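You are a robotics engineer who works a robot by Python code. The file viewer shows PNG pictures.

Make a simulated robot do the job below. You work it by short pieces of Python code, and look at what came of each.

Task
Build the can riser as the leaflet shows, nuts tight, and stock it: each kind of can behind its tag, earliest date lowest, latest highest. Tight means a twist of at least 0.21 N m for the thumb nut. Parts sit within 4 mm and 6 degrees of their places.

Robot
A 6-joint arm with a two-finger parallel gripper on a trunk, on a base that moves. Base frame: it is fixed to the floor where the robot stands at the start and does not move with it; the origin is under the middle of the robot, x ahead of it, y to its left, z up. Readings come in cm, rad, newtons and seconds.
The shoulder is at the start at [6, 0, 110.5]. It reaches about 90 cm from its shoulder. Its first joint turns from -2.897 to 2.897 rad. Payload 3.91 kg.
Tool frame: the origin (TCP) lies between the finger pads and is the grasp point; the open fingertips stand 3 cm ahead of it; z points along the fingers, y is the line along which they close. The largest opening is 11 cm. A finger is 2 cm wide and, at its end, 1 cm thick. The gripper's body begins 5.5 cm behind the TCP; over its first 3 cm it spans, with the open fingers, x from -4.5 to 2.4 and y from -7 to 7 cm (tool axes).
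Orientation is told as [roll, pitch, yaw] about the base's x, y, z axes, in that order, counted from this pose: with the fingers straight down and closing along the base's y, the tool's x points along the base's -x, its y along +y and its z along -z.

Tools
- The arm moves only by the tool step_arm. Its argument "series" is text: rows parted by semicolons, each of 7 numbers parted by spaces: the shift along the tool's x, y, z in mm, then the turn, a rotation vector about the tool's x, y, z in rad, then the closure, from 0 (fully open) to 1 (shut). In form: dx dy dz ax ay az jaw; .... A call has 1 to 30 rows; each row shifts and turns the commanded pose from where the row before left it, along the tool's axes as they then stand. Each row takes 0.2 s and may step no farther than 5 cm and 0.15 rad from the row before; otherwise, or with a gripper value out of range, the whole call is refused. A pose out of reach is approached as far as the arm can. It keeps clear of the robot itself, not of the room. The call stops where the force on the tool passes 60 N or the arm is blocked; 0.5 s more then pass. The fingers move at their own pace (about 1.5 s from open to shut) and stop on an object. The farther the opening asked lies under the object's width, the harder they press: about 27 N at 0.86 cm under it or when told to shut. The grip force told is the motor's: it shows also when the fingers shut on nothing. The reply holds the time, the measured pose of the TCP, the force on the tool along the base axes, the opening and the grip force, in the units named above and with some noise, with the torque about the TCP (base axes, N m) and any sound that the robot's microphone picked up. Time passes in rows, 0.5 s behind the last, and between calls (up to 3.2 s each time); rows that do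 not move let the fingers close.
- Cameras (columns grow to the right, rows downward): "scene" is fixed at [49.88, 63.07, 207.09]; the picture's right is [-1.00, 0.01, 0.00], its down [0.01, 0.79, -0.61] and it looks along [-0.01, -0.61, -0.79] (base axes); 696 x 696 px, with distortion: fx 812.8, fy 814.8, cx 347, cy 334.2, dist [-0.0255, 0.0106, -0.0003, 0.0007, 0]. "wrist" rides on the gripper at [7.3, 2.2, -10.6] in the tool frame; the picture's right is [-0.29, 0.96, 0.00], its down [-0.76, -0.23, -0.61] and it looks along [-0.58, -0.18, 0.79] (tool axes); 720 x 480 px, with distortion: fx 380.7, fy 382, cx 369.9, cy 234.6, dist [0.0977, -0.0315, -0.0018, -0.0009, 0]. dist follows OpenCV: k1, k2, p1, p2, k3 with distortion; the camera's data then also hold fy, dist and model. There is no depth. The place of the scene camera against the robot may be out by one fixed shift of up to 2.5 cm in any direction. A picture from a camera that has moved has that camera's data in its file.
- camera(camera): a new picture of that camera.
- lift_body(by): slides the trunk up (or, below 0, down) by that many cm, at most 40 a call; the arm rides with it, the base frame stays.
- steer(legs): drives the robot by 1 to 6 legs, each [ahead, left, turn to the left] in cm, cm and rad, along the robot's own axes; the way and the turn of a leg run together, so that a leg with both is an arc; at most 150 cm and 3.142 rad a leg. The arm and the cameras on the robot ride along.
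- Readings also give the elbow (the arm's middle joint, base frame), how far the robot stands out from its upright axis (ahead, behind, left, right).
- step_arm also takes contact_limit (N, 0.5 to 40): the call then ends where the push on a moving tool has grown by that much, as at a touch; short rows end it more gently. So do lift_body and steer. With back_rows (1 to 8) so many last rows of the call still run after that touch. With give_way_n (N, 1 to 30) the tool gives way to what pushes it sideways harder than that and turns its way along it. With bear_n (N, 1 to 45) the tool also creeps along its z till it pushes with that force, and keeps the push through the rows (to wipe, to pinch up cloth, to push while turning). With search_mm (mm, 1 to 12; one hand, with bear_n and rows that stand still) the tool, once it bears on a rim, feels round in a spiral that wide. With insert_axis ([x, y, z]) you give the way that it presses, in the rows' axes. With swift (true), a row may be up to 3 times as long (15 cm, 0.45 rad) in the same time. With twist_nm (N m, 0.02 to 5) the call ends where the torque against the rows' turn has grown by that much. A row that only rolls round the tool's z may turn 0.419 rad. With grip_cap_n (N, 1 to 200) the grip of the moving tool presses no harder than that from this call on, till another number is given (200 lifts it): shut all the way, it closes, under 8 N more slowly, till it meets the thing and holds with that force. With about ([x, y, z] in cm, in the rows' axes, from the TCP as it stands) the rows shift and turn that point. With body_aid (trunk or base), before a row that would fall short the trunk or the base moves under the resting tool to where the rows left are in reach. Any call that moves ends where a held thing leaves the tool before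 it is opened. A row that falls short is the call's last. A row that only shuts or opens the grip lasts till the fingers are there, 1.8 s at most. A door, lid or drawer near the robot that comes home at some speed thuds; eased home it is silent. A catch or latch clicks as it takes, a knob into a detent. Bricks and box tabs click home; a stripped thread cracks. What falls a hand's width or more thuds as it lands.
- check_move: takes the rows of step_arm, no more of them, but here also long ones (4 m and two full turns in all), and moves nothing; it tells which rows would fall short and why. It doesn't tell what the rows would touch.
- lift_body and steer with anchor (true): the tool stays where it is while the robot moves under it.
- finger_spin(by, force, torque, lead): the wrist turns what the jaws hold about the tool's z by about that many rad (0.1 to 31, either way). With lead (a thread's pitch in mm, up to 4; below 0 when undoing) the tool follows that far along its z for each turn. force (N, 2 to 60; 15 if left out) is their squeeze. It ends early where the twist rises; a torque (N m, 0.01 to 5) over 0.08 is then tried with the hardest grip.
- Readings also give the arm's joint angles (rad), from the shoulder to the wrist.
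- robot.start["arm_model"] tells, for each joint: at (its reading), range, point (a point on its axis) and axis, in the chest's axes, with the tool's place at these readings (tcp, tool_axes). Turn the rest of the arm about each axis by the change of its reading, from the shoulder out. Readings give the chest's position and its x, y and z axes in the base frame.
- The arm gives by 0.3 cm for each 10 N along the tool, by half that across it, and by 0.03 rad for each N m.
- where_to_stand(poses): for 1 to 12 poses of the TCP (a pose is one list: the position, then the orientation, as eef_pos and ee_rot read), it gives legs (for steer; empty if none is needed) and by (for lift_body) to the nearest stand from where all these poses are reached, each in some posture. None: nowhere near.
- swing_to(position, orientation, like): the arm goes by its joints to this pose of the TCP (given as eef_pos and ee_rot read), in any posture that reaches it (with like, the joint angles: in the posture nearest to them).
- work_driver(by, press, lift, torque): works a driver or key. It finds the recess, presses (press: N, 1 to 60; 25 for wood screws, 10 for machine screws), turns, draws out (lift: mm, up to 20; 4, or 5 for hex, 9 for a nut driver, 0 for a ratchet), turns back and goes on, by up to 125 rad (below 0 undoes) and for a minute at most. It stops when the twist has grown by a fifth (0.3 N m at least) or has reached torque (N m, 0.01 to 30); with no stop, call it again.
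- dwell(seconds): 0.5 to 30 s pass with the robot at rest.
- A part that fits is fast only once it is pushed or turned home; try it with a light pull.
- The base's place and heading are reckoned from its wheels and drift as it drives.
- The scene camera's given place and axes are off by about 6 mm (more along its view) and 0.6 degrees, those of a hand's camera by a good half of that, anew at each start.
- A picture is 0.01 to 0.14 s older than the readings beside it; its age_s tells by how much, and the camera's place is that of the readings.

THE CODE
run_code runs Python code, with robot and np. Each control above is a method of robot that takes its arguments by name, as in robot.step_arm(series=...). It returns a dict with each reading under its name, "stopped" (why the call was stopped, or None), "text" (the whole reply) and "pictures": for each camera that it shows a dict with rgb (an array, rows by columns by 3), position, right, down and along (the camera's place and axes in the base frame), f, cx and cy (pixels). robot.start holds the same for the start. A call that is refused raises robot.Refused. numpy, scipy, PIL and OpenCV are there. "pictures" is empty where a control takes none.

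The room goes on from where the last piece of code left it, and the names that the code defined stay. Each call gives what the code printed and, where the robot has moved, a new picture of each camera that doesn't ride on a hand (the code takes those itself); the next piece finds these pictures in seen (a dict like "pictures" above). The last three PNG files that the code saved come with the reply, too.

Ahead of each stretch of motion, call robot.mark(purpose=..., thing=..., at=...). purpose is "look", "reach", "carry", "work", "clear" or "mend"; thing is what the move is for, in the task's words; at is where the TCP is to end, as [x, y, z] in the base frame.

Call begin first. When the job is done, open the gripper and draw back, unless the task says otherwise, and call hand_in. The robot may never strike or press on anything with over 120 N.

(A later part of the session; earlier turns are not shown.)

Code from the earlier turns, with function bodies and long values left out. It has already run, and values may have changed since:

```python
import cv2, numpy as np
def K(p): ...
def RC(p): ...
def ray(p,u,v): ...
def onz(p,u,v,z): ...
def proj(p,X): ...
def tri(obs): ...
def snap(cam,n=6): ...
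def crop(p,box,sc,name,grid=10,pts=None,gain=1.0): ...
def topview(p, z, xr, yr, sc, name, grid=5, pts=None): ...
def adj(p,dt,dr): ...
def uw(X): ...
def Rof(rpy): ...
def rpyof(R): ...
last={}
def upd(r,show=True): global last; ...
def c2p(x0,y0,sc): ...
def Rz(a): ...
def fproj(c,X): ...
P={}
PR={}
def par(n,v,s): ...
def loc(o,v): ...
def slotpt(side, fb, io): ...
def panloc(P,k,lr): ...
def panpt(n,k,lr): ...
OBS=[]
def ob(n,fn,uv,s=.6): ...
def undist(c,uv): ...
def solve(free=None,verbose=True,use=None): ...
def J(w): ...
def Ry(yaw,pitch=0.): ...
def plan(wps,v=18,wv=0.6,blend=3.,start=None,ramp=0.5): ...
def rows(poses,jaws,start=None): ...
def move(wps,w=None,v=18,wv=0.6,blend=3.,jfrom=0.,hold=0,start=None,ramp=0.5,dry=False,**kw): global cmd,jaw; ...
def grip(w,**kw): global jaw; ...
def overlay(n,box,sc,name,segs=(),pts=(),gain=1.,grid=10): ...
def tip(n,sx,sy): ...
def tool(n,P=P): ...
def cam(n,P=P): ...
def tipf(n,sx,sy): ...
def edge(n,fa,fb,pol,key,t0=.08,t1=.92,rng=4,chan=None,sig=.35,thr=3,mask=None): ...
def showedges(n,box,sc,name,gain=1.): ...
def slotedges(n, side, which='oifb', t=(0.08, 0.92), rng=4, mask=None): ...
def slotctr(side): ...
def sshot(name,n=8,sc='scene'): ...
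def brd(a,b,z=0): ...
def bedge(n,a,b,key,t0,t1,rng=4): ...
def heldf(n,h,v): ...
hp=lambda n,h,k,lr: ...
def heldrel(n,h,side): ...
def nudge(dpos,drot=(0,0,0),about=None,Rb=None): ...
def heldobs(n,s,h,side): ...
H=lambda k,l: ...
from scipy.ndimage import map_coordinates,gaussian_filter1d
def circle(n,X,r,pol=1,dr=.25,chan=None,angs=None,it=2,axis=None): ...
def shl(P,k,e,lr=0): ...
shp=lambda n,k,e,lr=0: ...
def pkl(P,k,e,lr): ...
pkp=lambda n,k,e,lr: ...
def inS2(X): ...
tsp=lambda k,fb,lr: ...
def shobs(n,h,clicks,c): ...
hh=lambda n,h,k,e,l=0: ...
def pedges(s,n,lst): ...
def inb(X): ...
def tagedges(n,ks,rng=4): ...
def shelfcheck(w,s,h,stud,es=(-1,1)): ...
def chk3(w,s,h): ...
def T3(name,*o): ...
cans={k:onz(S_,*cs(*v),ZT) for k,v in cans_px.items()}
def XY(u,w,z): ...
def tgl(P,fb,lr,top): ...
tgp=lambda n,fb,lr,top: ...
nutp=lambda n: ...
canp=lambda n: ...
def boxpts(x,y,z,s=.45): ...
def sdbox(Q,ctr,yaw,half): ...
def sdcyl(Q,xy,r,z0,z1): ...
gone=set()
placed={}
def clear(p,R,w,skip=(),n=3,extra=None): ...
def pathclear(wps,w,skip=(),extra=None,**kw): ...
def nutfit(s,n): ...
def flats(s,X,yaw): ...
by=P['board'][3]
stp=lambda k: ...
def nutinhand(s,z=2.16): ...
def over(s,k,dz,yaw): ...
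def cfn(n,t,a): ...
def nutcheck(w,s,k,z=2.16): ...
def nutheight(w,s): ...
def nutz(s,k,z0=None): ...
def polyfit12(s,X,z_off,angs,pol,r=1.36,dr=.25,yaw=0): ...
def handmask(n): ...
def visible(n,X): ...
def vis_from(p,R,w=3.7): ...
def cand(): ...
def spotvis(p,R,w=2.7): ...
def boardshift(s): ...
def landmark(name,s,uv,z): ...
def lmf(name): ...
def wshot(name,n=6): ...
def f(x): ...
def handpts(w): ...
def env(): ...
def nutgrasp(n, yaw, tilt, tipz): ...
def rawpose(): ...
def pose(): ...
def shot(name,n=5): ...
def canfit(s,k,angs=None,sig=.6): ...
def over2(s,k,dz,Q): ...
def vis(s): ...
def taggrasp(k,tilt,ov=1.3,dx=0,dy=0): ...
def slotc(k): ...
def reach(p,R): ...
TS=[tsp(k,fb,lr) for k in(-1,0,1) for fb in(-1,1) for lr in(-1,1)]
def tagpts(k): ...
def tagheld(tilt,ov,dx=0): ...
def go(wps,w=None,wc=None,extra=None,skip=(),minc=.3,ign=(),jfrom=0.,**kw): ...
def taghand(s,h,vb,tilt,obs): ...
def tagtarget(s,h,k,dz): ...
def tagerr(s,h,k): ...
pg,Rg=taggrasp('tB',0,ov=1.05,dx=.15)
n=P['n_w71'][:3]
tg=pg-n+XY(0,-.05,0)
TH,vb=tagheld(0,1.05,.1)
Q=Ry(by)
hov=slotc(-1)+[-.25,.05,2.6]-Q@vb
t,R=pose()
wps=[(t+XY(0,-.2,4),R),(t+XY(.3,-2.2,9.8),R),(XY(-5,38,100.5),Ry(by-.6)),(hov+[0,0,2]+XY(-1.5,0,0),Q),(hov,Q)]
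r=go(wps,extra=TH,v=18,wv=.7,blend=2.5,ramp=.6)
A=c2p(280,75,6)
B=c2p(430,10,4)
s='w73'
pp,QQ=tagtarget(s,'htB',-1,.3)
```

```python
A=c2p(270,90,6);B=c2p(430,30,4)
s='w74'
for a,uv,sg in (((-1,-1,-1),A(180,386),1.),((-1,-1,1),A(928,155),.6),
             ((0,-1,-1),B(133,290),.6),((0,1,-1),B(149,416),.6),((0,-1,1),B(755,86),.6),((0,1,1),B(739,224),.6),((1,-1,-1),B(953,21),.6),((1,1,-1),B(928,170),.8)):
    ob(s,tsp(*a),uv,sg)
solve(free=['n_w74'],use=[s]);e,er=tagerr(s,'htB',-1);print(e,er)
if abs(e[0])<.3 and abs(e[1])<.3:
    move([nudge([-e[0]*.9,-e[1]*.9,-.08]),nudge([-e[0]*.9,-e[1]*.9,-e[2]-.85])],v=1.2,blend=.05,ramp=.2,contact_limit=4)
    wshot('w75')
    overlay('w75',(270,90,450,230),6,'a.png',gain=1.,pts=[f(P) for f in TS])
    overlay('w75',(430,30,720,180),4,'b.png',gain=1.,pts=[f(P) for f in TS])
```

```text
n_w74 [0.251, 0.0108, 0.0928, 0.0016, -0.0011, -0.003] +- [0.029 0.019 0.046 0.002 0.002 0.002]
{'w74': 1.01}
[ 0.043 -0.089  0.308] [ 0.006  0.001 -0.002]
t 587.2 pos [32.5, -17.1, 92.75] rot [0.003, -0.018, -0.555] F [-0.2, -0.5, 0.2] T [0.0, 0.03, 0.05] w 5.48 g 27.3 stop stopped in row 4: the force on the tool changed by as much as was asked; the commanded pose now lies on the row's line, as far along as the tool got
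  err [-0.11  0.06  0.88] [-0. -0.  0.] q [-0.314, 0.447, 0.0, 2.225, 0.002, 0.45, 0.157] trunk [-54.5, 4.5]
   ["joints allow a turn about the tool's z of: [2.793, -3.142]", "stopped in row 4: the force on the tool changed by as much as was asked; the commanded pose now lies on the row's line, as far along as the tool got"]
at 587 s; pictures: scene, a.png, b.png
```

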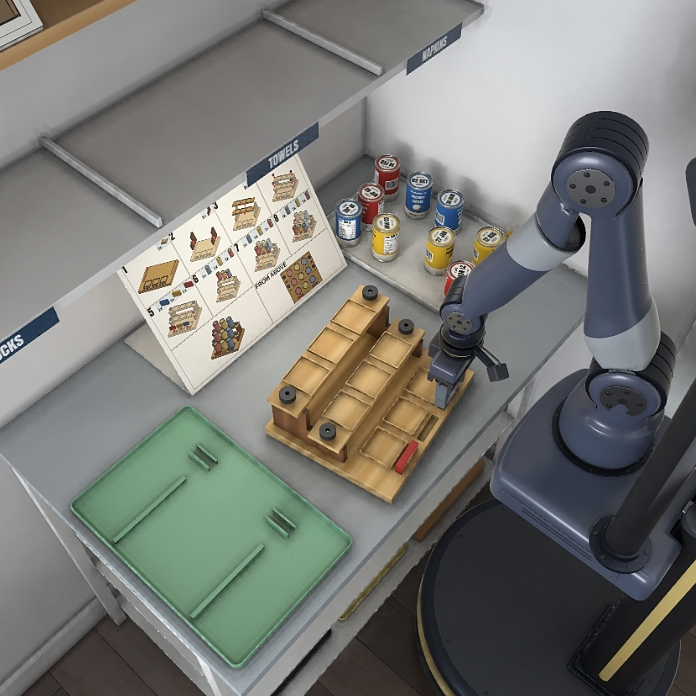

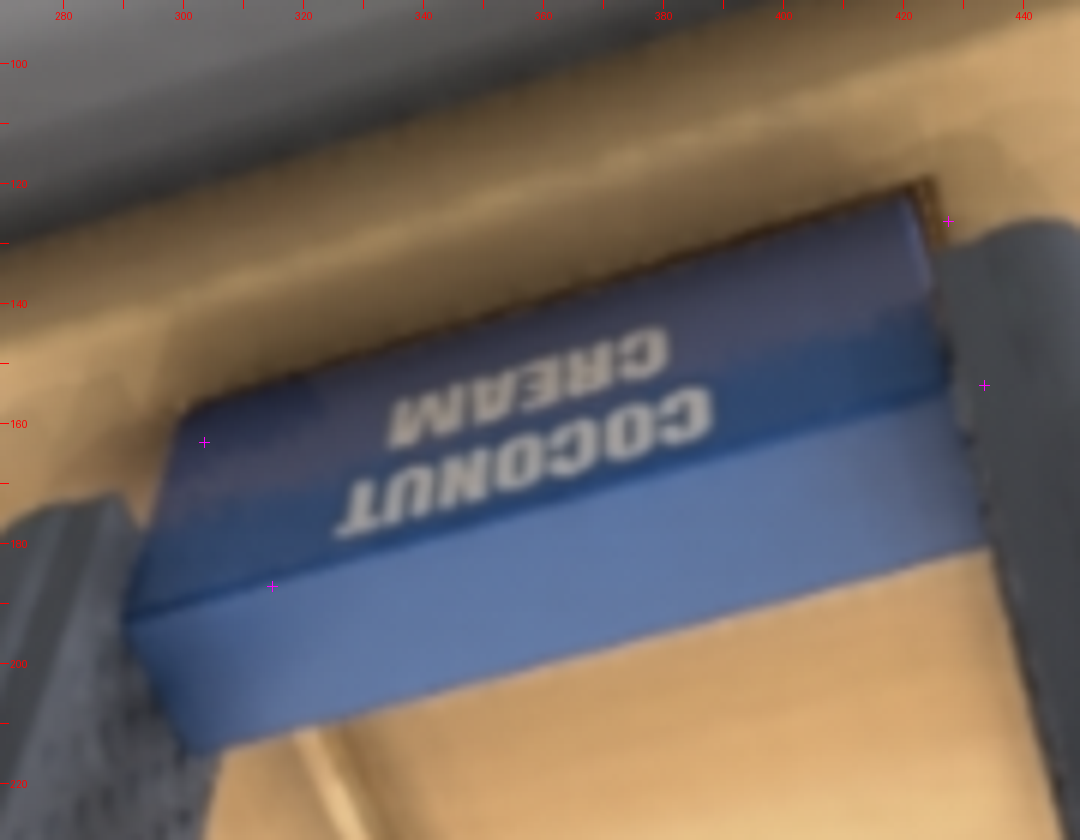

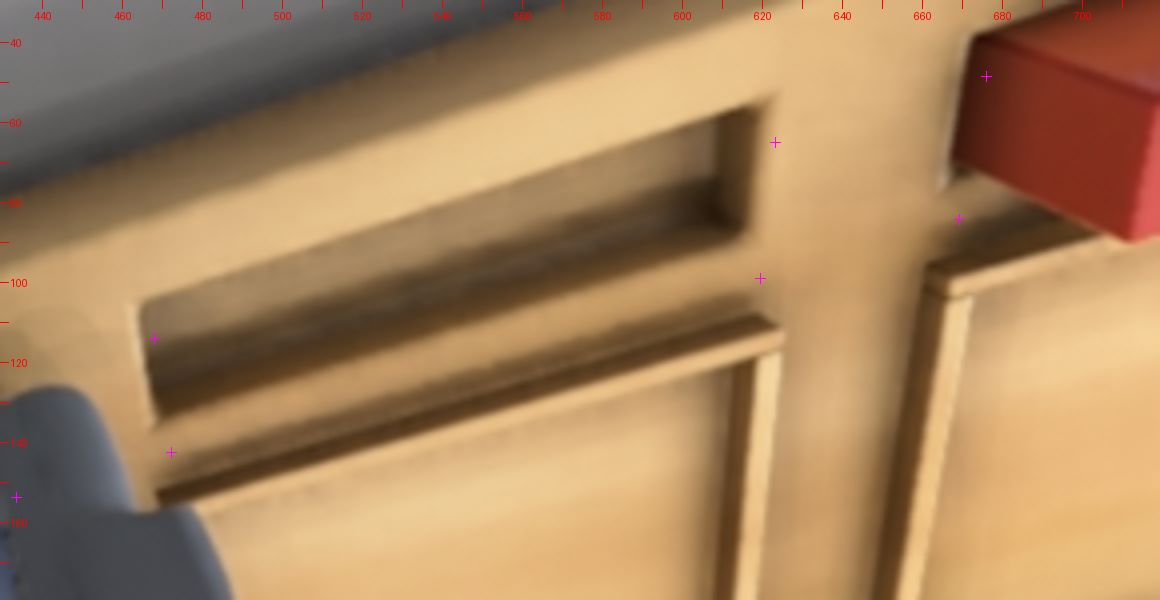

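```python
move([nudge([0,.14,.03]),nudge([0,.14,-.85])],v=.9,blend=.02,ramp=.2,contact_limit=4)
wshot('w76')
overlay('w76',(270,90,450,230),6,'a.png',gain=1.,pts=[f(P) for f in TS])
overlay('w76',(430,30,720,180),4,'b.png',gain=1.,pts=[f(P) for f in TS])
```

```text
t 588.3 pos [32.57, -17.07, 92.79] rot [0.005, -0.021, -0.559] F [0.4, -1.5, 1.7] T [-0.04, 0.01, -0.03] w 5.48 g 26.5 stop stopped in row 3: the force on the tool changed by as much as was asked; the commanded pose now lies on the row's line, as far along as the tool got
  err [-0.   -0.09  0.89] [ 0.    -0.004 -0.004] q [-0.319, 0.445, 0.0, 2.227, 0.0, 0.45, 0.162] trunk [-54.5, 4.5]
   ["joints allow a turn about the tool's z of: [2.793, -3.142]", "stopped in row 3: the force on the tool changed by as much as was asked; the commanded pose now lies on the row's line, as far along as the tool got"]
at 588 s; pictures: scene, a.png, b.png
```

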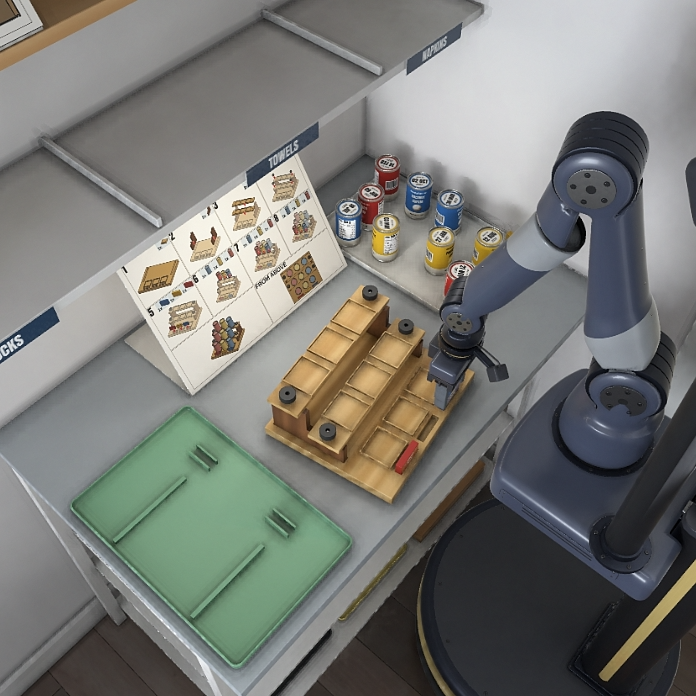

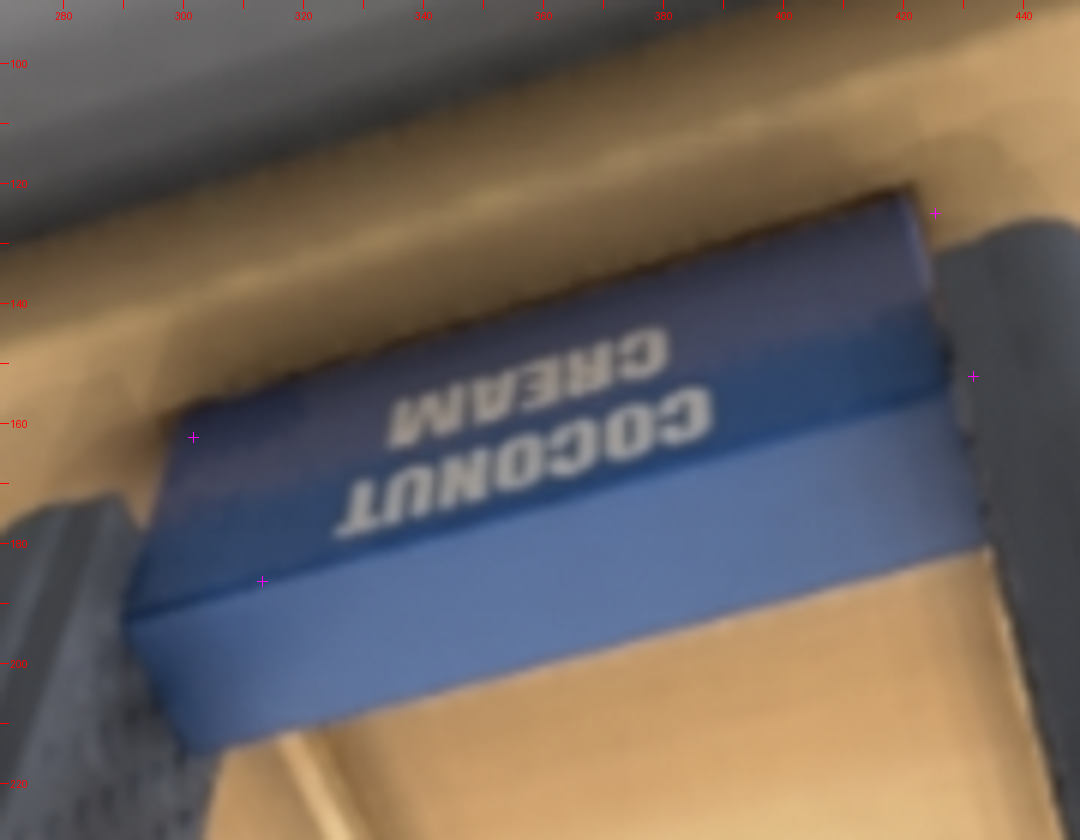

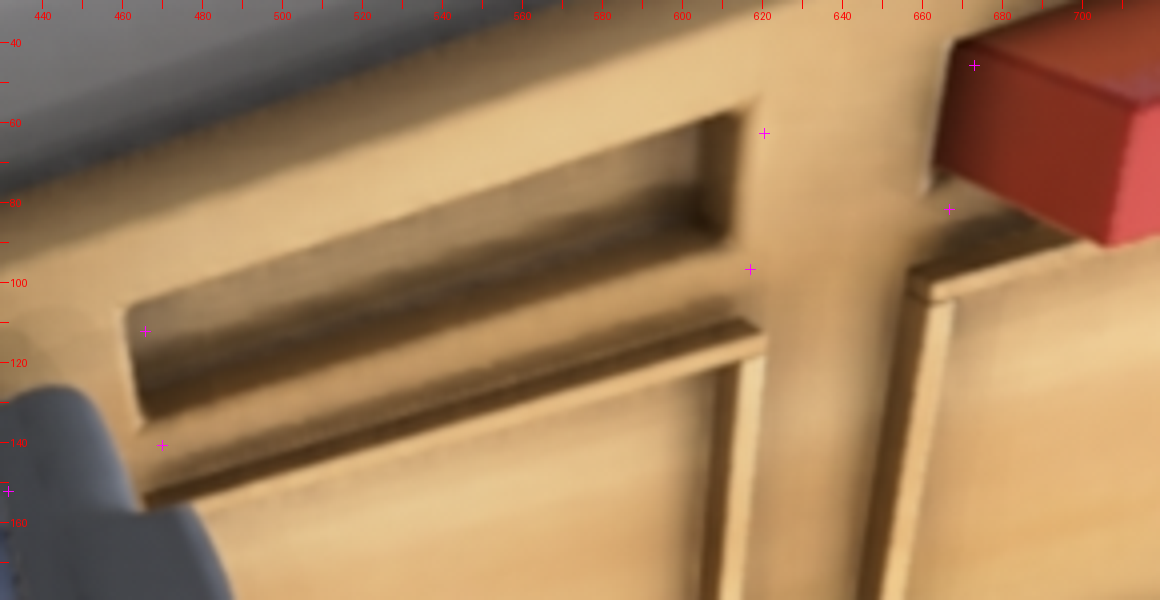

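```python
A=c2p(270,90,6);B=c2p(430,30,4)
s='w76'
for a,uv,sg in (((-1,-1,-1),A(162,414),1.),((-1,-1,1),A(915,182),.6),
             ((0,-1,-1),B(125,306),.6),((0,1,-1),B(141,428),.6),((0,-1,1),B(753,102),.6),((0,1,1),B(735,241),.6),((1,-1,-1),B(951,40),.6),((1,1,-1),B(927,186),.8)):
    ob(s,tsp(*a),uv,sg)
solve(free=['n_w76'],use=[s]);print(tagerr(s,'htB',-1))
r=robot.dwell(seconds=1.0);upd(r);F=np.array(r['mean force']);print(F,Rz(by).T@F,Rz(by).T@np.array(r['ft_torque']))
hp=[heldf(s,'htB',lambda P,a=a:tgl(P,*a))(P) for a in((-1,-1,0),(-1,1,0))]
overlay(s,(288,146,318,176),24,'a.png',gain=2.,pts=hp+[f(P) for f in TS])
overlay(s,(405,110,435,140),24,'b.png',gain=2.,pts=hp+[f(P) for f in TS])
```

```text
n_w76 [0.2782, -0.0215, 0.0927, 0.001, -0.0009, -0.0009] +- [0.029 0.017 0.044 0.002 0.002 0.002]
{'w76': 0.93}
(array([-0.022,  0.041,  0.068]), array([ 0.007, -0.002, -0.004]))
t 589.3 pos [32.58, -17.07, 92.79] rot [0.002, -0.016, -0.556] F [-0.9, -1.0, 1.0] T [-0.02, 0.06, 0.0] w 5.48 g 26.6 stop None
[-1.19 -0.75  1.05] [-0.62  -1.263  1.05 ] [-0.049  0.041  0.   ]
at 589 s; pictures: scene, a.png, b.png
```

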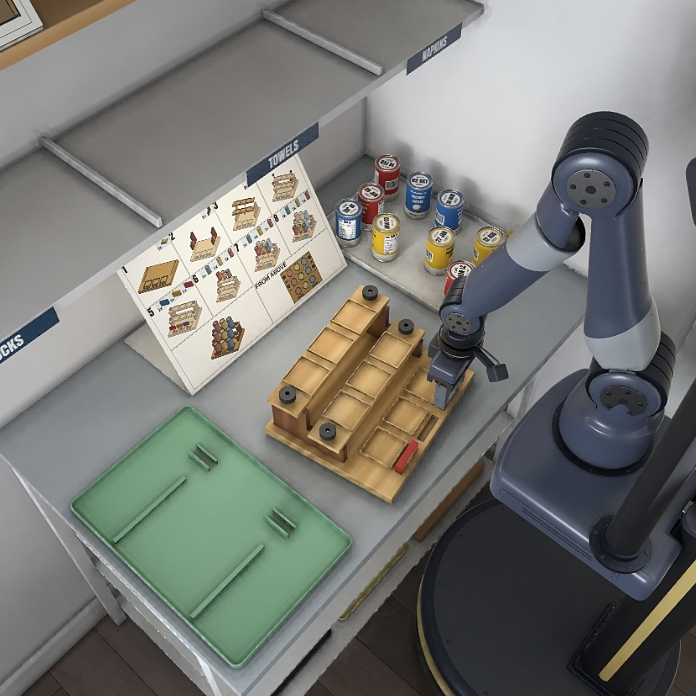

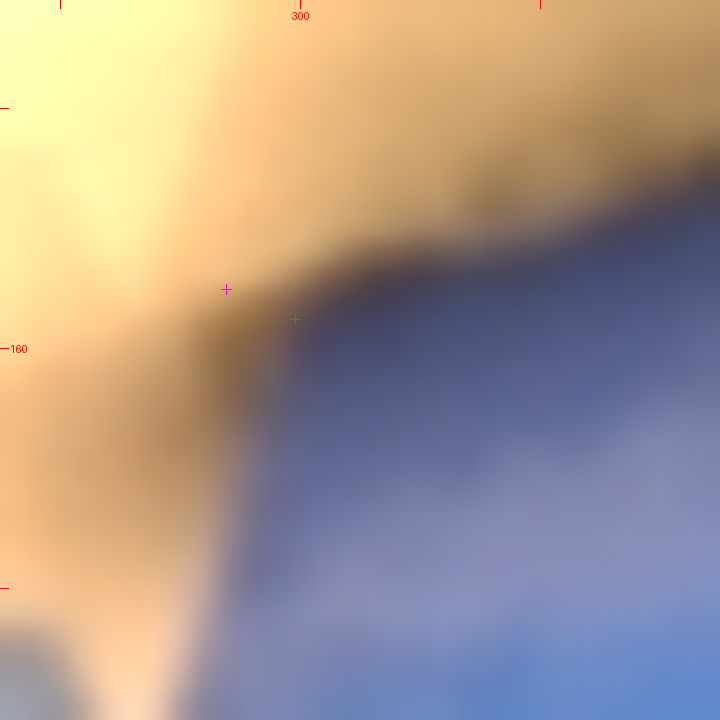

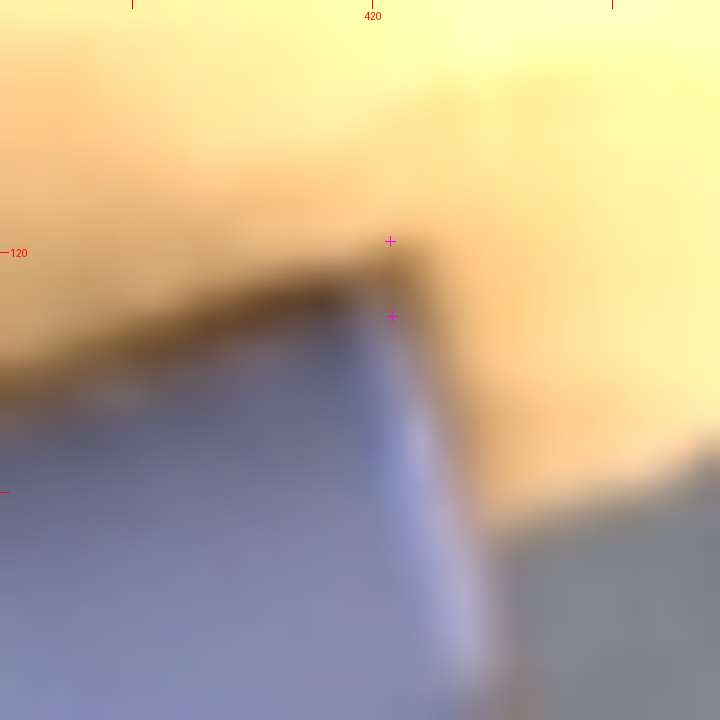

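```python
robot.mark(purpose='carry',thing='blue tag',at=[round(float(x),1) for x in pose()[0]-[0,0,.7]])
tb=pose()[0]+pose()[1]@P['htB'][:3]
f=lambda d:nudge(d,(0,0,.005),about=tb)
move([f([.03,-.01,.1]),f([.08,-.02,.1]),f([.08,-.02,-.85])],v=.7,blend=.02,ramp=.2,contact_limit=4)
wshot('w77')
overlay('w77',(270,90,450,230),6,'a.png',gain=1.,pts=[f(P) for f in TS])
overlay('w77',(430,30,720,180),4,'b.png',gain=1.,pts=[f(P) for f in TS])
```

```text
t 590.7 pos [32.82, -17.13, 92.83] rot [-0.003, -0.021, -0.55] F [-0.5, 0.8, 1.0] T [-0.02, -0.01, -0.03] w 5.48 g 26.2 stop stopped in row 4: the force on the tool changed by as much as was asked; the commanded pose now lies on the row's line, as far along as the tool got
  err [ 0.18 -0.    0.89] [-0.007 -0.002  0.001] q [-0.323, 0.445, 0.0, 2.224, -0.009, 0.454, 0.171] trunk [-54.5, 4.5]
   ["joints allow a turn about the tool's z of: [2.793, -3.142]", "stopped in row 4: the force on the tool changed by as much as was asked; the commanded pose now lies on the row's line, as far along as the tool got"]
at 591 s; pictures: scene, a.png, b.png
```

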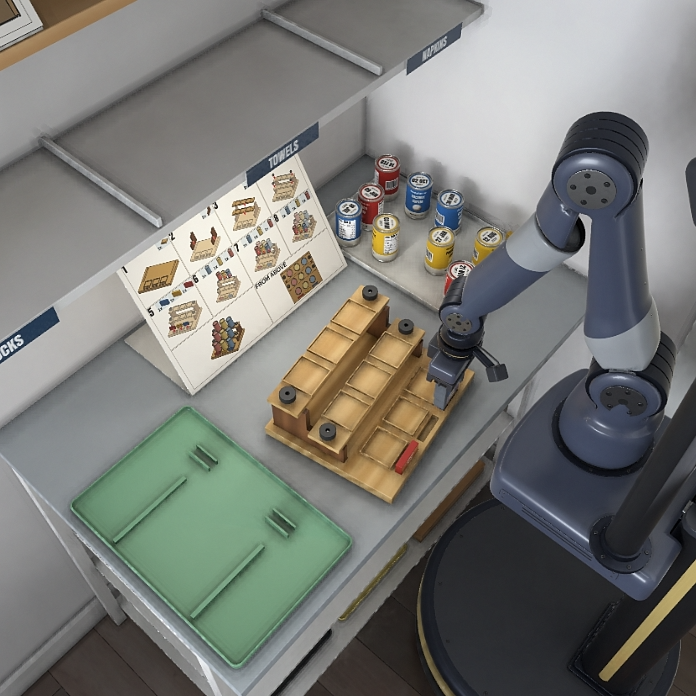

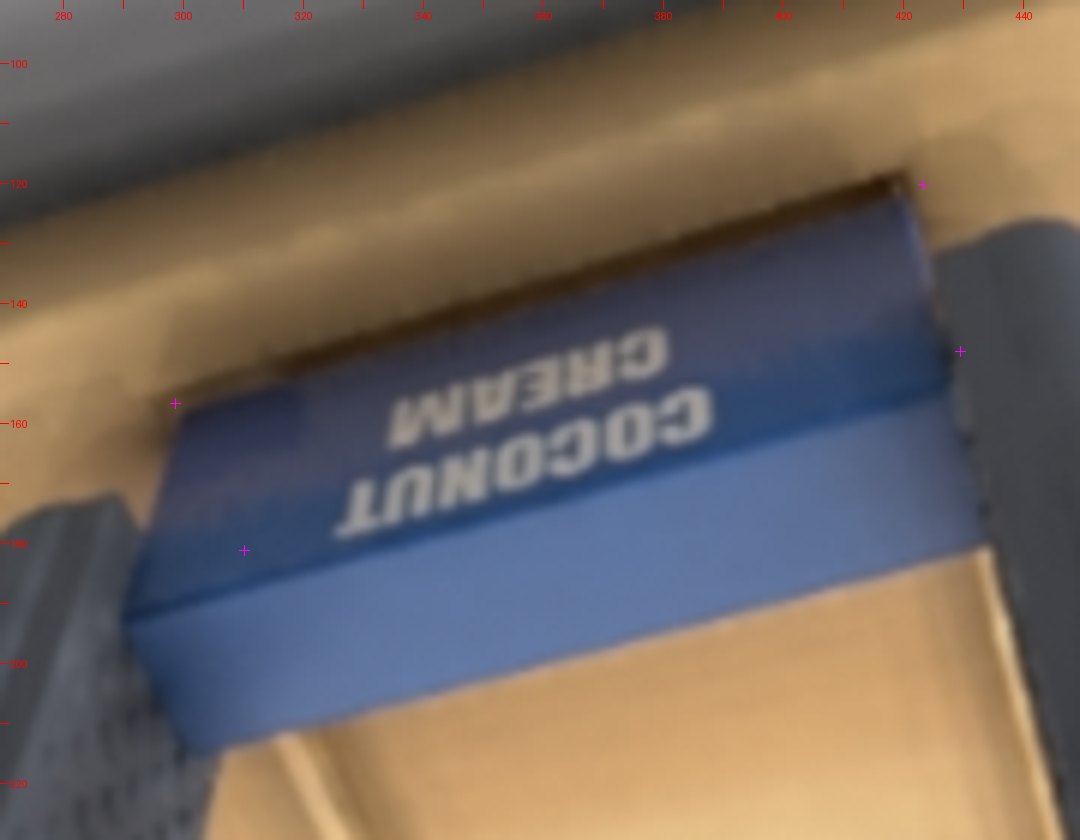

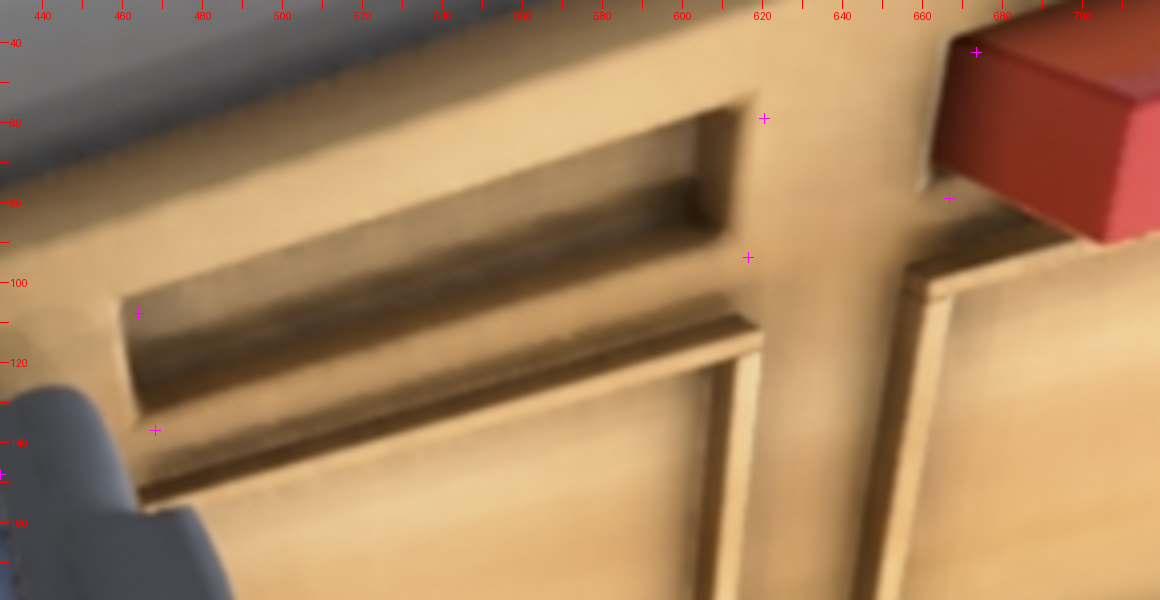

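```python
move([nudge([-.04,-.05,-.04]),nudge([-.085,-.09,-.10]),nudge([-.08,-.08,-.25]),nudge([-.07,-.07,-.85])],v=.4,blend=.02,ramp=.2,contact_limit=6)
wshot('w78')
overlay('w78',(270,90,450,230),6,'a.png',gain=1.,pts=[f(P) for f in TS])
overlay('w78',(430,30,720,180),4,'b.png',gain=1.,pts=[f(P) for f in TS])
```

```text
t 592.4 pos [32.6, -17.03, 92.77] rot [-0.004, -0.021, -0.55] F [-0.1, -0.5, -0.1] T [-0.02, 0.03, 0.02] w 5.48 g 26.7 stop stopped in row 6: the force on the tool changed by as much as was asked; the commanded pose now lies on the row's line, as far along as the tool got
  err [-0.12  0.12  0.79] [-0.001  0.001 -0.   ] q [-0.323, 0.447, 0.0, 2.227, -0.012, 0.449, 0.173] trunk [-54.5, 4.5]
   ["joints allow a turn about the tool's z of: [2.793, -3.142]", "stopped in row 6: the force on the tool changed by as much as was asked; the commanded pose now lies on the row's line, as far along as the tool got"]
at 592 s; pictures: scene, a.png, b.png
```

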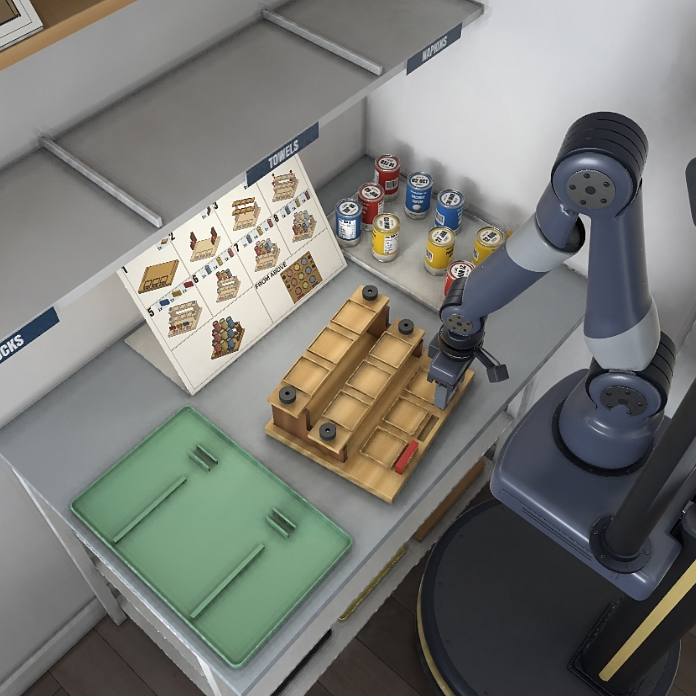

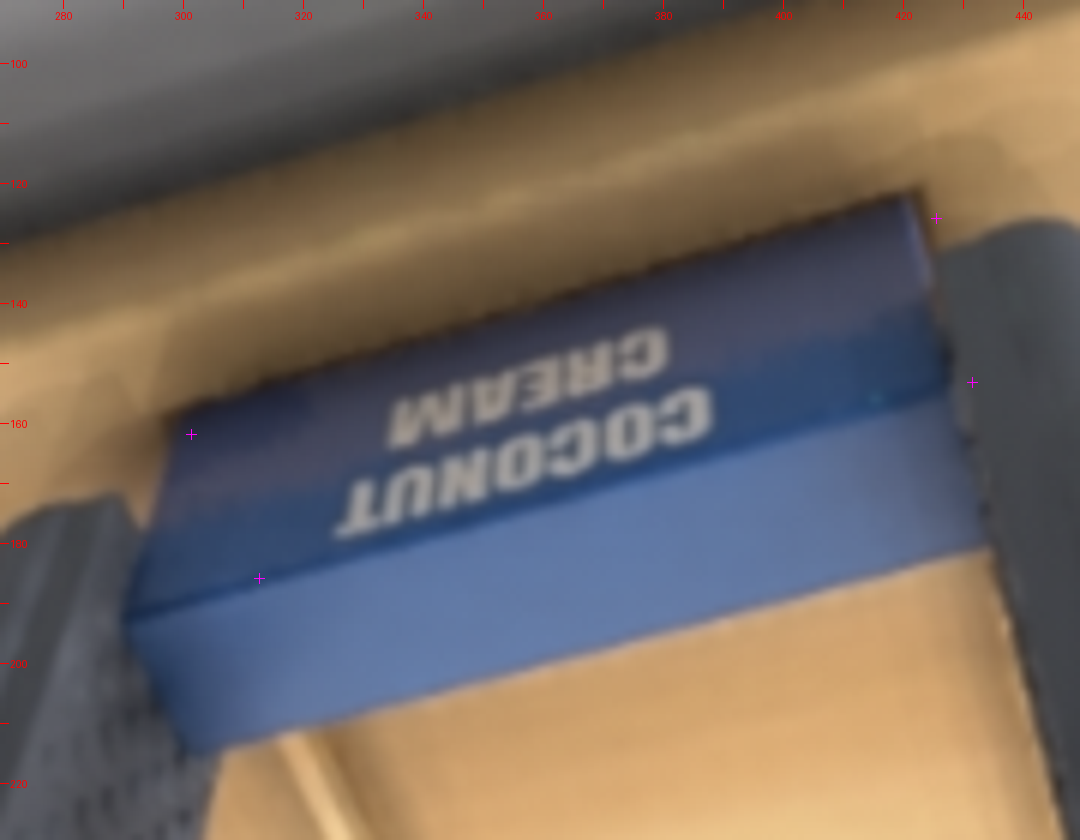

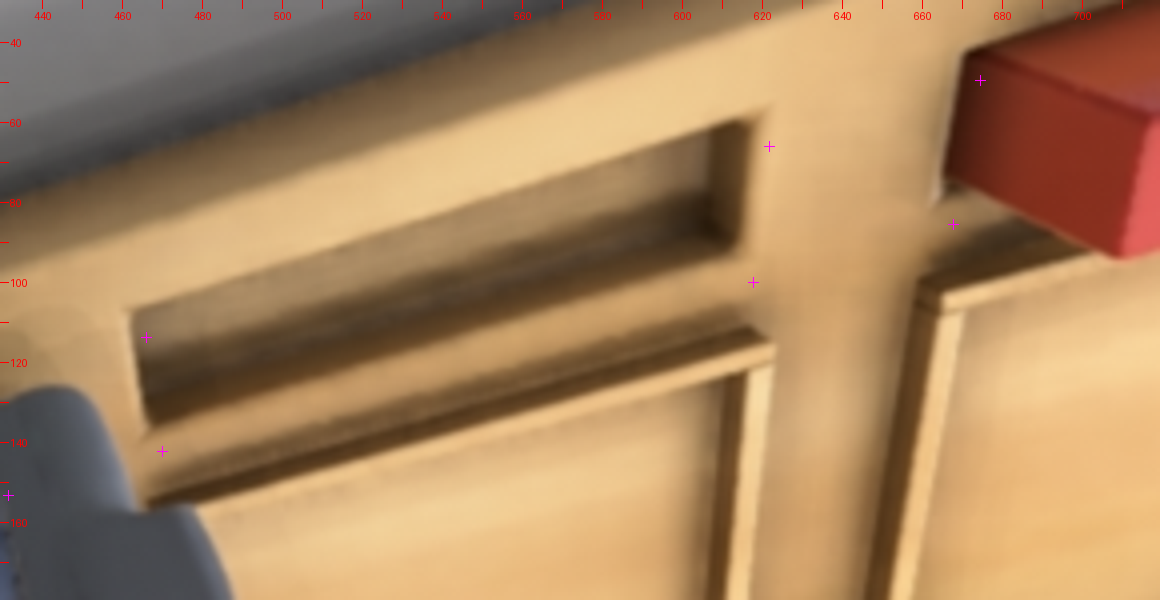

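```python
def slotfit(s,ks,extra=(),rng=5):
    c=cam(s)
    for it in range(3):
        for k in ks:
            cc=slotc(k)
            for key,a,b,t in(('f',(k,-1,-1),(k,-1,1),(.1,.9)),('b',(k,1,-1),(k,1,1),(.1,.9)),('l',(k,-1,1),(k,1,1),(.2,.8)),('r',(k,-1,-1),(k,1,-1),(.2,.8))):
                fa,fb=tsp(*a),tsp(*b);mid=(fa(P)+fb(P))/2;c=cam(s)
                u=fproj(c,np.array([mid,mid+(fb(P)-fa(P))*.01,mid+(cc-mid)*.01]));d=u[1]-u[0];pol=-np.sign(np.array([-d[1],d[0]])@(u[2]-u[0]))
                edge(s,fa,fb,pol,('tag',k,key),*t,rng=rng if it==0 else 2.5)
        solve(free=['n_'+s],use=[s],verbose=False)
OBS[:]=[o for o in OBS if o[0] not in('w74','w76')]
for s in('w74','w75','w76','w77','w78'):
    P['n_'+s][:]=[.3,-.03,.08,0,0,-.002]
    slotfit(s,(0,),rng=5);print(s,P['n_'+s],tagerr(s,'htB',-1))
def prof(s,h,fr):
    c=cam(s);a,b=[heldf(s,h,lambda P,a=a:tgl(P,*a))(P) for a in((-1,-1,0),(-1,1,0))]
    ua,ub=fproj(c,np.array([a,b]));d=(ub-ua)/np.linalg.norm(ub-ua);nn=np.array([-d[1],d[0]]);ss=np.arange(-7,5,.5)
    out=[]
    for ch in(0,2):
        out.append(np.mean([map_coordinates(c['rgb'][...,ch].astype(float),((ua+(ub-ua)*f_)+np.outer(ss,nn)).T[::-1],order=1) for f_ in np.linspace(*fr,25)],0).round().astype(int))
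    return out
np.set_printoptions(linewidth=200)
for s,h in(('w73','htB'),('w75','htB'),('w76','htB'),('w77','htB'),('w78','htB')):
    for fr in((.03,.3),(.7,.97)):
        r_,b_=prof(s,h,fr);print(s,fr,'R',r_);print('              B',b_)
```

```text
{'w74e': 0.21}
{'w74e': 0.21}
{'w74e': 0.21}
w74 [ 0.313  0.021  0.077  0.001 -0.    -0.001] (array([ 0.09 , -0.053,  0.291]), array([ 0.004,  0.001, -0.001]))
{'w75e': 0.23}
{'w75e': 0.21}
{'w75e': 0.21}
w75 [ 0.401 -0.11   0.048  0.001 -0.    -0.002] (array([ 0.069, -0.044, -0.017]), array([ 0.004,  0.001, -0.001]))
{'w76e': 0.19}
{'w76e': 0.2}
{'w76e': 0.2}
w76 [ 0.363 -0.01   0.018  0.    -0.    -0.001] (array([ 0.042,  0.09 , -0.008]), array([ 0.006, -0.002, -0.004]))
{'w77e': 0.24}
{'w77e': 0.24}
{'w77e': 0.24}
w77 [ 0.252  0.042  0.045  0.001 -0.    -0.002] (array([0.165, 0.121, 0.06 ]), array([-0.001, -0.002,  0.004]))
{'w78e': 0.23}
{'w78e': 0.23}
{'w78e': 0.23}
w78 [ 0.343 -0.052  0.014  0.001 -0.    -0.002] (array([ 0.052,  0.053, -0.031]), array([-0.003, -0.002,  0.004]))
w73 (0.03, 0.3) R [97 95 93 90 89 88 87 87 87 86 86 85 83 79 73 67 62 59 57 57 56 56 56 56]
              B [ 47  46  44  43  41  41  41  43  46  51  59  70  82  93 102 107 111 114 116 118 118 118 118 118]
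w73 (0.7, 0.97) R [61 59 57 56 56 56 58 59 60 61 62 64 66 68 67 64 61 58 56 55 54 53 53 53]
              B [ 27  25  23  22  21  21  22  24  27  32  41  53  69  84  98 107 113 117 118 119 120 120 120 120]
w75 (0.03, 0.3) R [101  98  96  94  92  89  87  84  80  74  66  57  49  45  42  41  41  40  41  42  43  44  46  47]
              B [54 53 52 50 49 47 46 45 43 41 37 34 34 38 42 47 51 55 58 60 63 65 67 70]
w75 (0.7, 0.97) R [109 107 105 103 101  99  96  91  82  71  62  55  52  51  51  50  49  49  50  50  52  53  55  56]
              B [59 58 57 56 55 54 53 49 43 36 30 29 33 40 46 52 56 59 62 65 67 69 72 74]
w76 (0.03, 0.3) R [99 97 95 93 91 88 86 83 80 75 68 61 54 48 44 42 41 40 41 42 43 45 46 48]
              B [54 52 51 50 48 47 45 44 43 42 39 38 38 40 43 47 51 54 57 60 62 65 67 69]
w76 (0.7, 0.97) R [107 105 103 101 100  97  94  89  81  71  62  56  53  52  51  50  49  48  49  50  51  52  54  55]
              B [58 57 56 55 54 53 51 48 42 35 30 30 34 40 46 51 55 59 62 64 67 69 71 73]
w77 (0.03, 0.3) R [99 97 93 88 81 73 66 62 59 58 57 56 55 52 50 47 46 45 45 46 46 47 48 50]
              B [54 52 50 47 41 35 30 27 27 29 32 36 40 45 49 52 55 58 61 63 65 68 70 72]
w77 (0.7, 0.97) R [108 104  99  89  77  66  58  54  52  52  52  53  54  55  55  55  54  53  53  54  54  55  56  58]
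              B [60 58 54 46 36 26 19 16 17 19 23 28 35 43 50 55 59 62 64 67 69 71 73 75]
w78 (0.03, 0.3) R [103 101  99  97  94  92  90  87  83  78  70  61  53  47  44  42  41  41  41  42  43  45  46  48]
              B [56 55 53 52 51 49 48 47 46 44 41 38 37 39 42 46 50 54 57 60 62 65 67 70]
w78 (0.7, 0.97) R [113 110 108 106 104 103 101  99  95  89  79  68  59  53  50  48  48  48  48  49  51  52  54  55]
              B [61 60 59 58 57 56 55 55 53 50 45 39 37 38 43 48 52 56 59 62 65 67 70 73]
at 592 s; pictures: none, as the robot has not moved
```

```python
move([nudge([.02,0,-.8])],v=.8,ramp=.2,contact_limit=7)
wshot('w79');P['n_w79'][:]=P['n_w78'];slotfit('w79',(0,));print(tagerr('w79','htB',-1))
overlay('w79',(270,90,450,230),6,'a.png',gain=1.)
```

```text
t 594.0 pos [32.59, -16.86, 92.14] rot [-0.003, -0.019, -0.549] F [-0.8, -2.0, 2.4] T [-0.02, 0.02, 0.0] w 5.48 g 26.5 stop None
  err [-0.03  0.18  0.17] [0.002 0.001 0.001] q [-0.323, 0.473, 0.0, 2.229, -0.012, 0.422, 0.173] trunk [-54.5, 4.5]
   ["joints allow a turn about the tool's z of: [2.793, -3.142]"]
{'w79e': 0.29}
{'w79e': 0.21}
{'w79e': 0.21}
(array([ 0.06 ,  0.054, -0.707]), array([-0.002,  0.   ,  0.005]))
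at 594 s; pictures: scene, a.png
```

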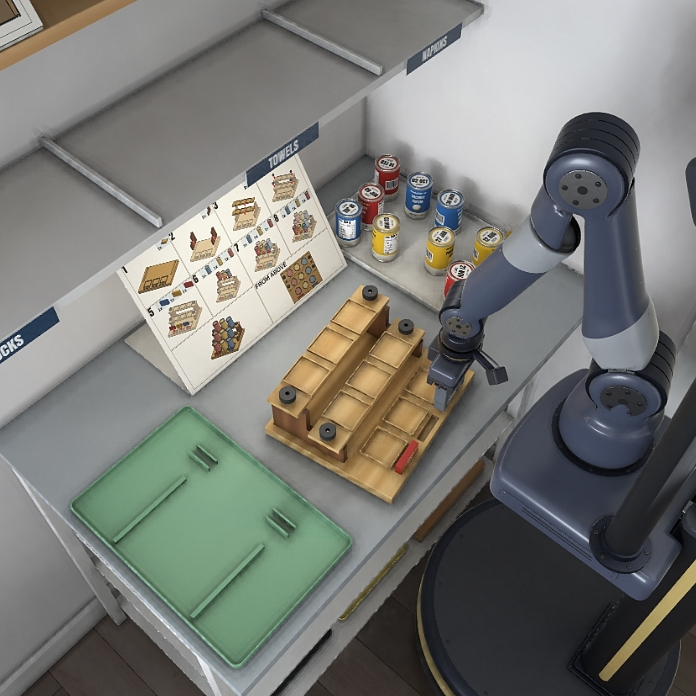

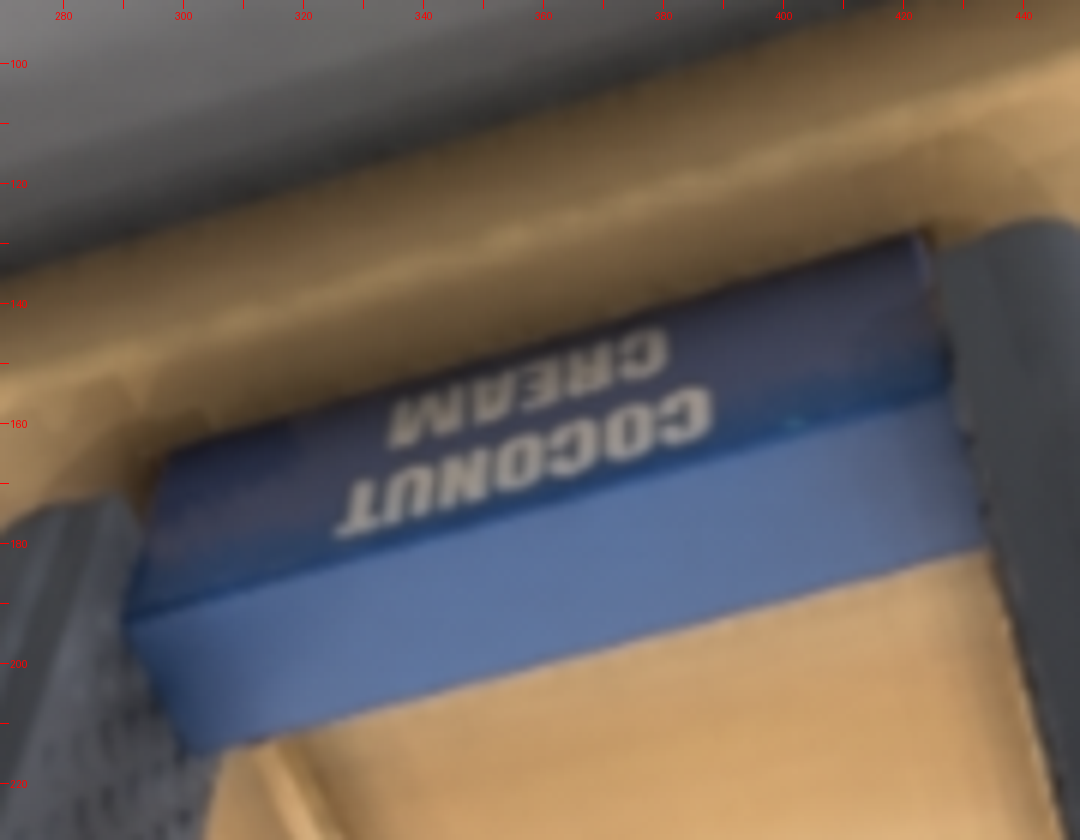

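```python
placed['tB']=lambda Q:sdbox(Q,slotc(-1)+[0,0,.82],by,np.array([.55,2.78,1.43]))
# refine the yellow tag from the two pictures taken at the last nut
overlay('w58',(140,160,320,250),6,'a.png',pts=tagpts('tY'),gain=1.1)
for tl_ in (17,18,19,20):
    for dx in (0,-.15,-.3):
        p,R=taggrasp('tY',np.radians(tl_),ov=1.0,dx=dx);print(tl_,dx,clear(p,R,6.3,skip=('tY',),n=4))
```

```text
17 0 [(0.35, 'body', 'wall'), (0.35, 'tip', 'rimF'), (0.75, 'tip', 'rimR'), (0.96, 'tip', 'wall')]
17 -0.15 [(0.35, 'tip', 'rimF'), (0.5, 'body', 'wall'), (0.79, 'tip', 'rimR'), (1.04, 'body', 'Y_aug')]
17 -0.3 [(0.35, 'tip', 'rimF'), (0.64, 'body', 'wall'), (0.84, 'tip', 'rimR'), (0.93, 'body', 'Y_aug')]
18 0 [(0.34, 'tip', 'rimF'), (0.52, 'body', 'wall'), (0.76, 'tip', 'rimR'), (0.96, 'tip', 'wall')]
18 -0.15 [(0.34, 'tip', 'rimF'), (0.66, 'body', 'wall'), (0.8, 'tip', 'rimR'), (0.88, 'body', 'Y_aug')]
18 -0.3 [(0.34, 'tip', 'rimF'), (0.78, 'body', 'Y_aug'), (0.81, 'body', 'wall'), (0.85, 'tip', 'rimR')]
19 0 [(0.32, 'tip', 'rimF'), (0.68, 'body', 'wall'), (0.76, 'tip', 'rimR'), (0.84, 'body', 'Y_aug')]
19 -0.15 [(0.32, 'tip', 'rimF'), (0.73, 'body', 'Y_aug'), (0.81, 'tip', 'rimR'), (0.82, 'body', 'wall')]
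19 -0.3 [(0.32, 'tip', 'rimF'), (0.64, 'body', 'Y_aug'), (0.86, 'tip', 'rimR'), (0.97, 'body', 'wall')]
20 0 [(0.3, 'tip', 'rimF'), (0.69, 'body', 'Y_aug'), (0.76, 'tip', 'rimR'), (0.84, 'body', 'wall')]
20 -0.15 [(0.3, 'tip', 'rimF'), (0.58, 'body', 'Y_aug'), (0.82, 'tip', 'rimR'), (0.99, 'body', 'wall')]
20 -0.3 [(0.3, 'tip', 'rimF'), (0.5, 'body', 'Y_aug'), (0.86, 'tip', 'rimR'), (1.13, 'body', 'wall')]
at 594 s; pictures: a.png
```

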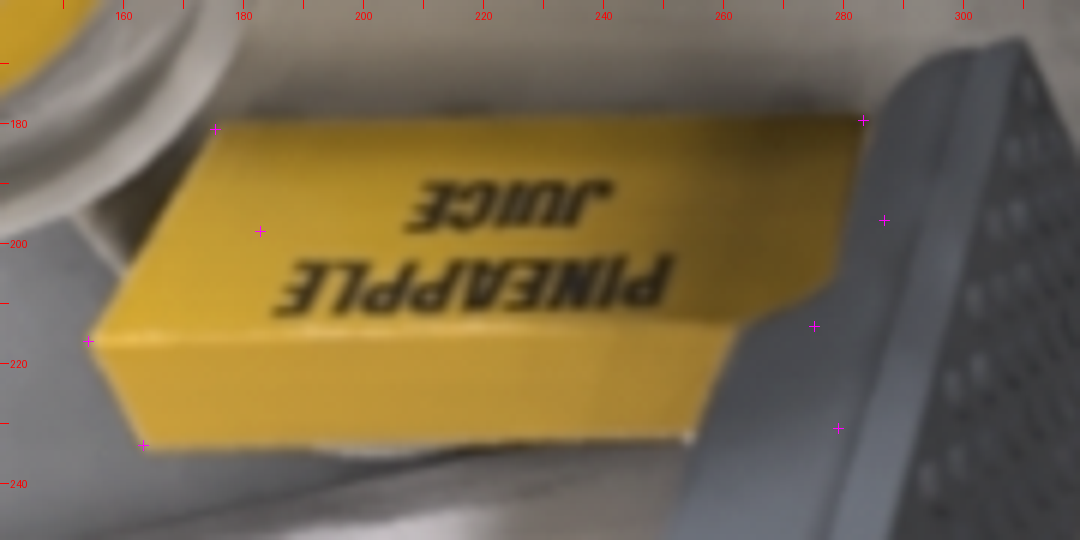

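```python
tlY=np.radians(18)
pg,Rg=taggrasp('tY',tlY,ov=1.05,dx=-.15)
robot.mark(purpose='clear',thing='blue tag',at=[round(float(x),1) for x in pose()[0]+[0,0,4]])
grip(6.4)
t,R=pose()
wps=[(t+[0,0,5],R),(XY(-8,38.5,100),Ry(by-.95,-.12)),(pg+XY(5,-3.5,9.5),Ry(P['tY'][2]+.08,-tlY)),(pg+XY(1.2,-.3,7),Rg),(pg+XY(.5,0,3),Rg)]
robot.mark(purpose='reach',thing='yellow tag',at=[round(float(x),1) for x in pg])
r=go(wps,v=16,wv=.7,blend=2.,ramp=.7,ign=[('tip','p_tB')],minc=.6)
if r:
    wshot('w80');sshot('s66')
    overlay('w80',(240,20,490,220),4,'a.png',pts=tagpts('tY'),gain=1.1)
    overlay('w80',(0,0,720,480),1,'b.png',pts=[canp(k)(P) for k in cans],grid=0)
```

```text
t 594.5 pos [32.74, -17.04, 92.02] rot [-0.005, -0.018, -0.551] F [-0.3, 0.2, 0.1] T [0.01, 0.0, -0.03] w 6.38 g 0.0 stop None
22 rows [(0.41, ('tip', 'p_tB'), 0), (1.16, ('body', 'wall'), 21), (1.42, ('tip', 'board'), 0), (1.6, ('tip', 'wall'), 21), (1.86, ('tip', 'tY'), 21)]
t 599.6 pos [17.35, -53.88, 93.81] rot [0.0, -0.309, -2.52] F [-0.1, -0.4, 0.0] T [-0.03, 0.02, -0.01] w 6.38 g 0.1 stop None
  err [-0.09 -0.01 -0.09] [ 0.003 -0.004 -0.002] q [0.552, 0.766, 0.0, 1.571, -0.435, 0.752, 1.569] trunk [-54.5, 4.5]
   ["joints allow a turn about the tool's z of: [1.396, -4.538]"]
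at 600 s; pictures: scene, a.png, b.png
```

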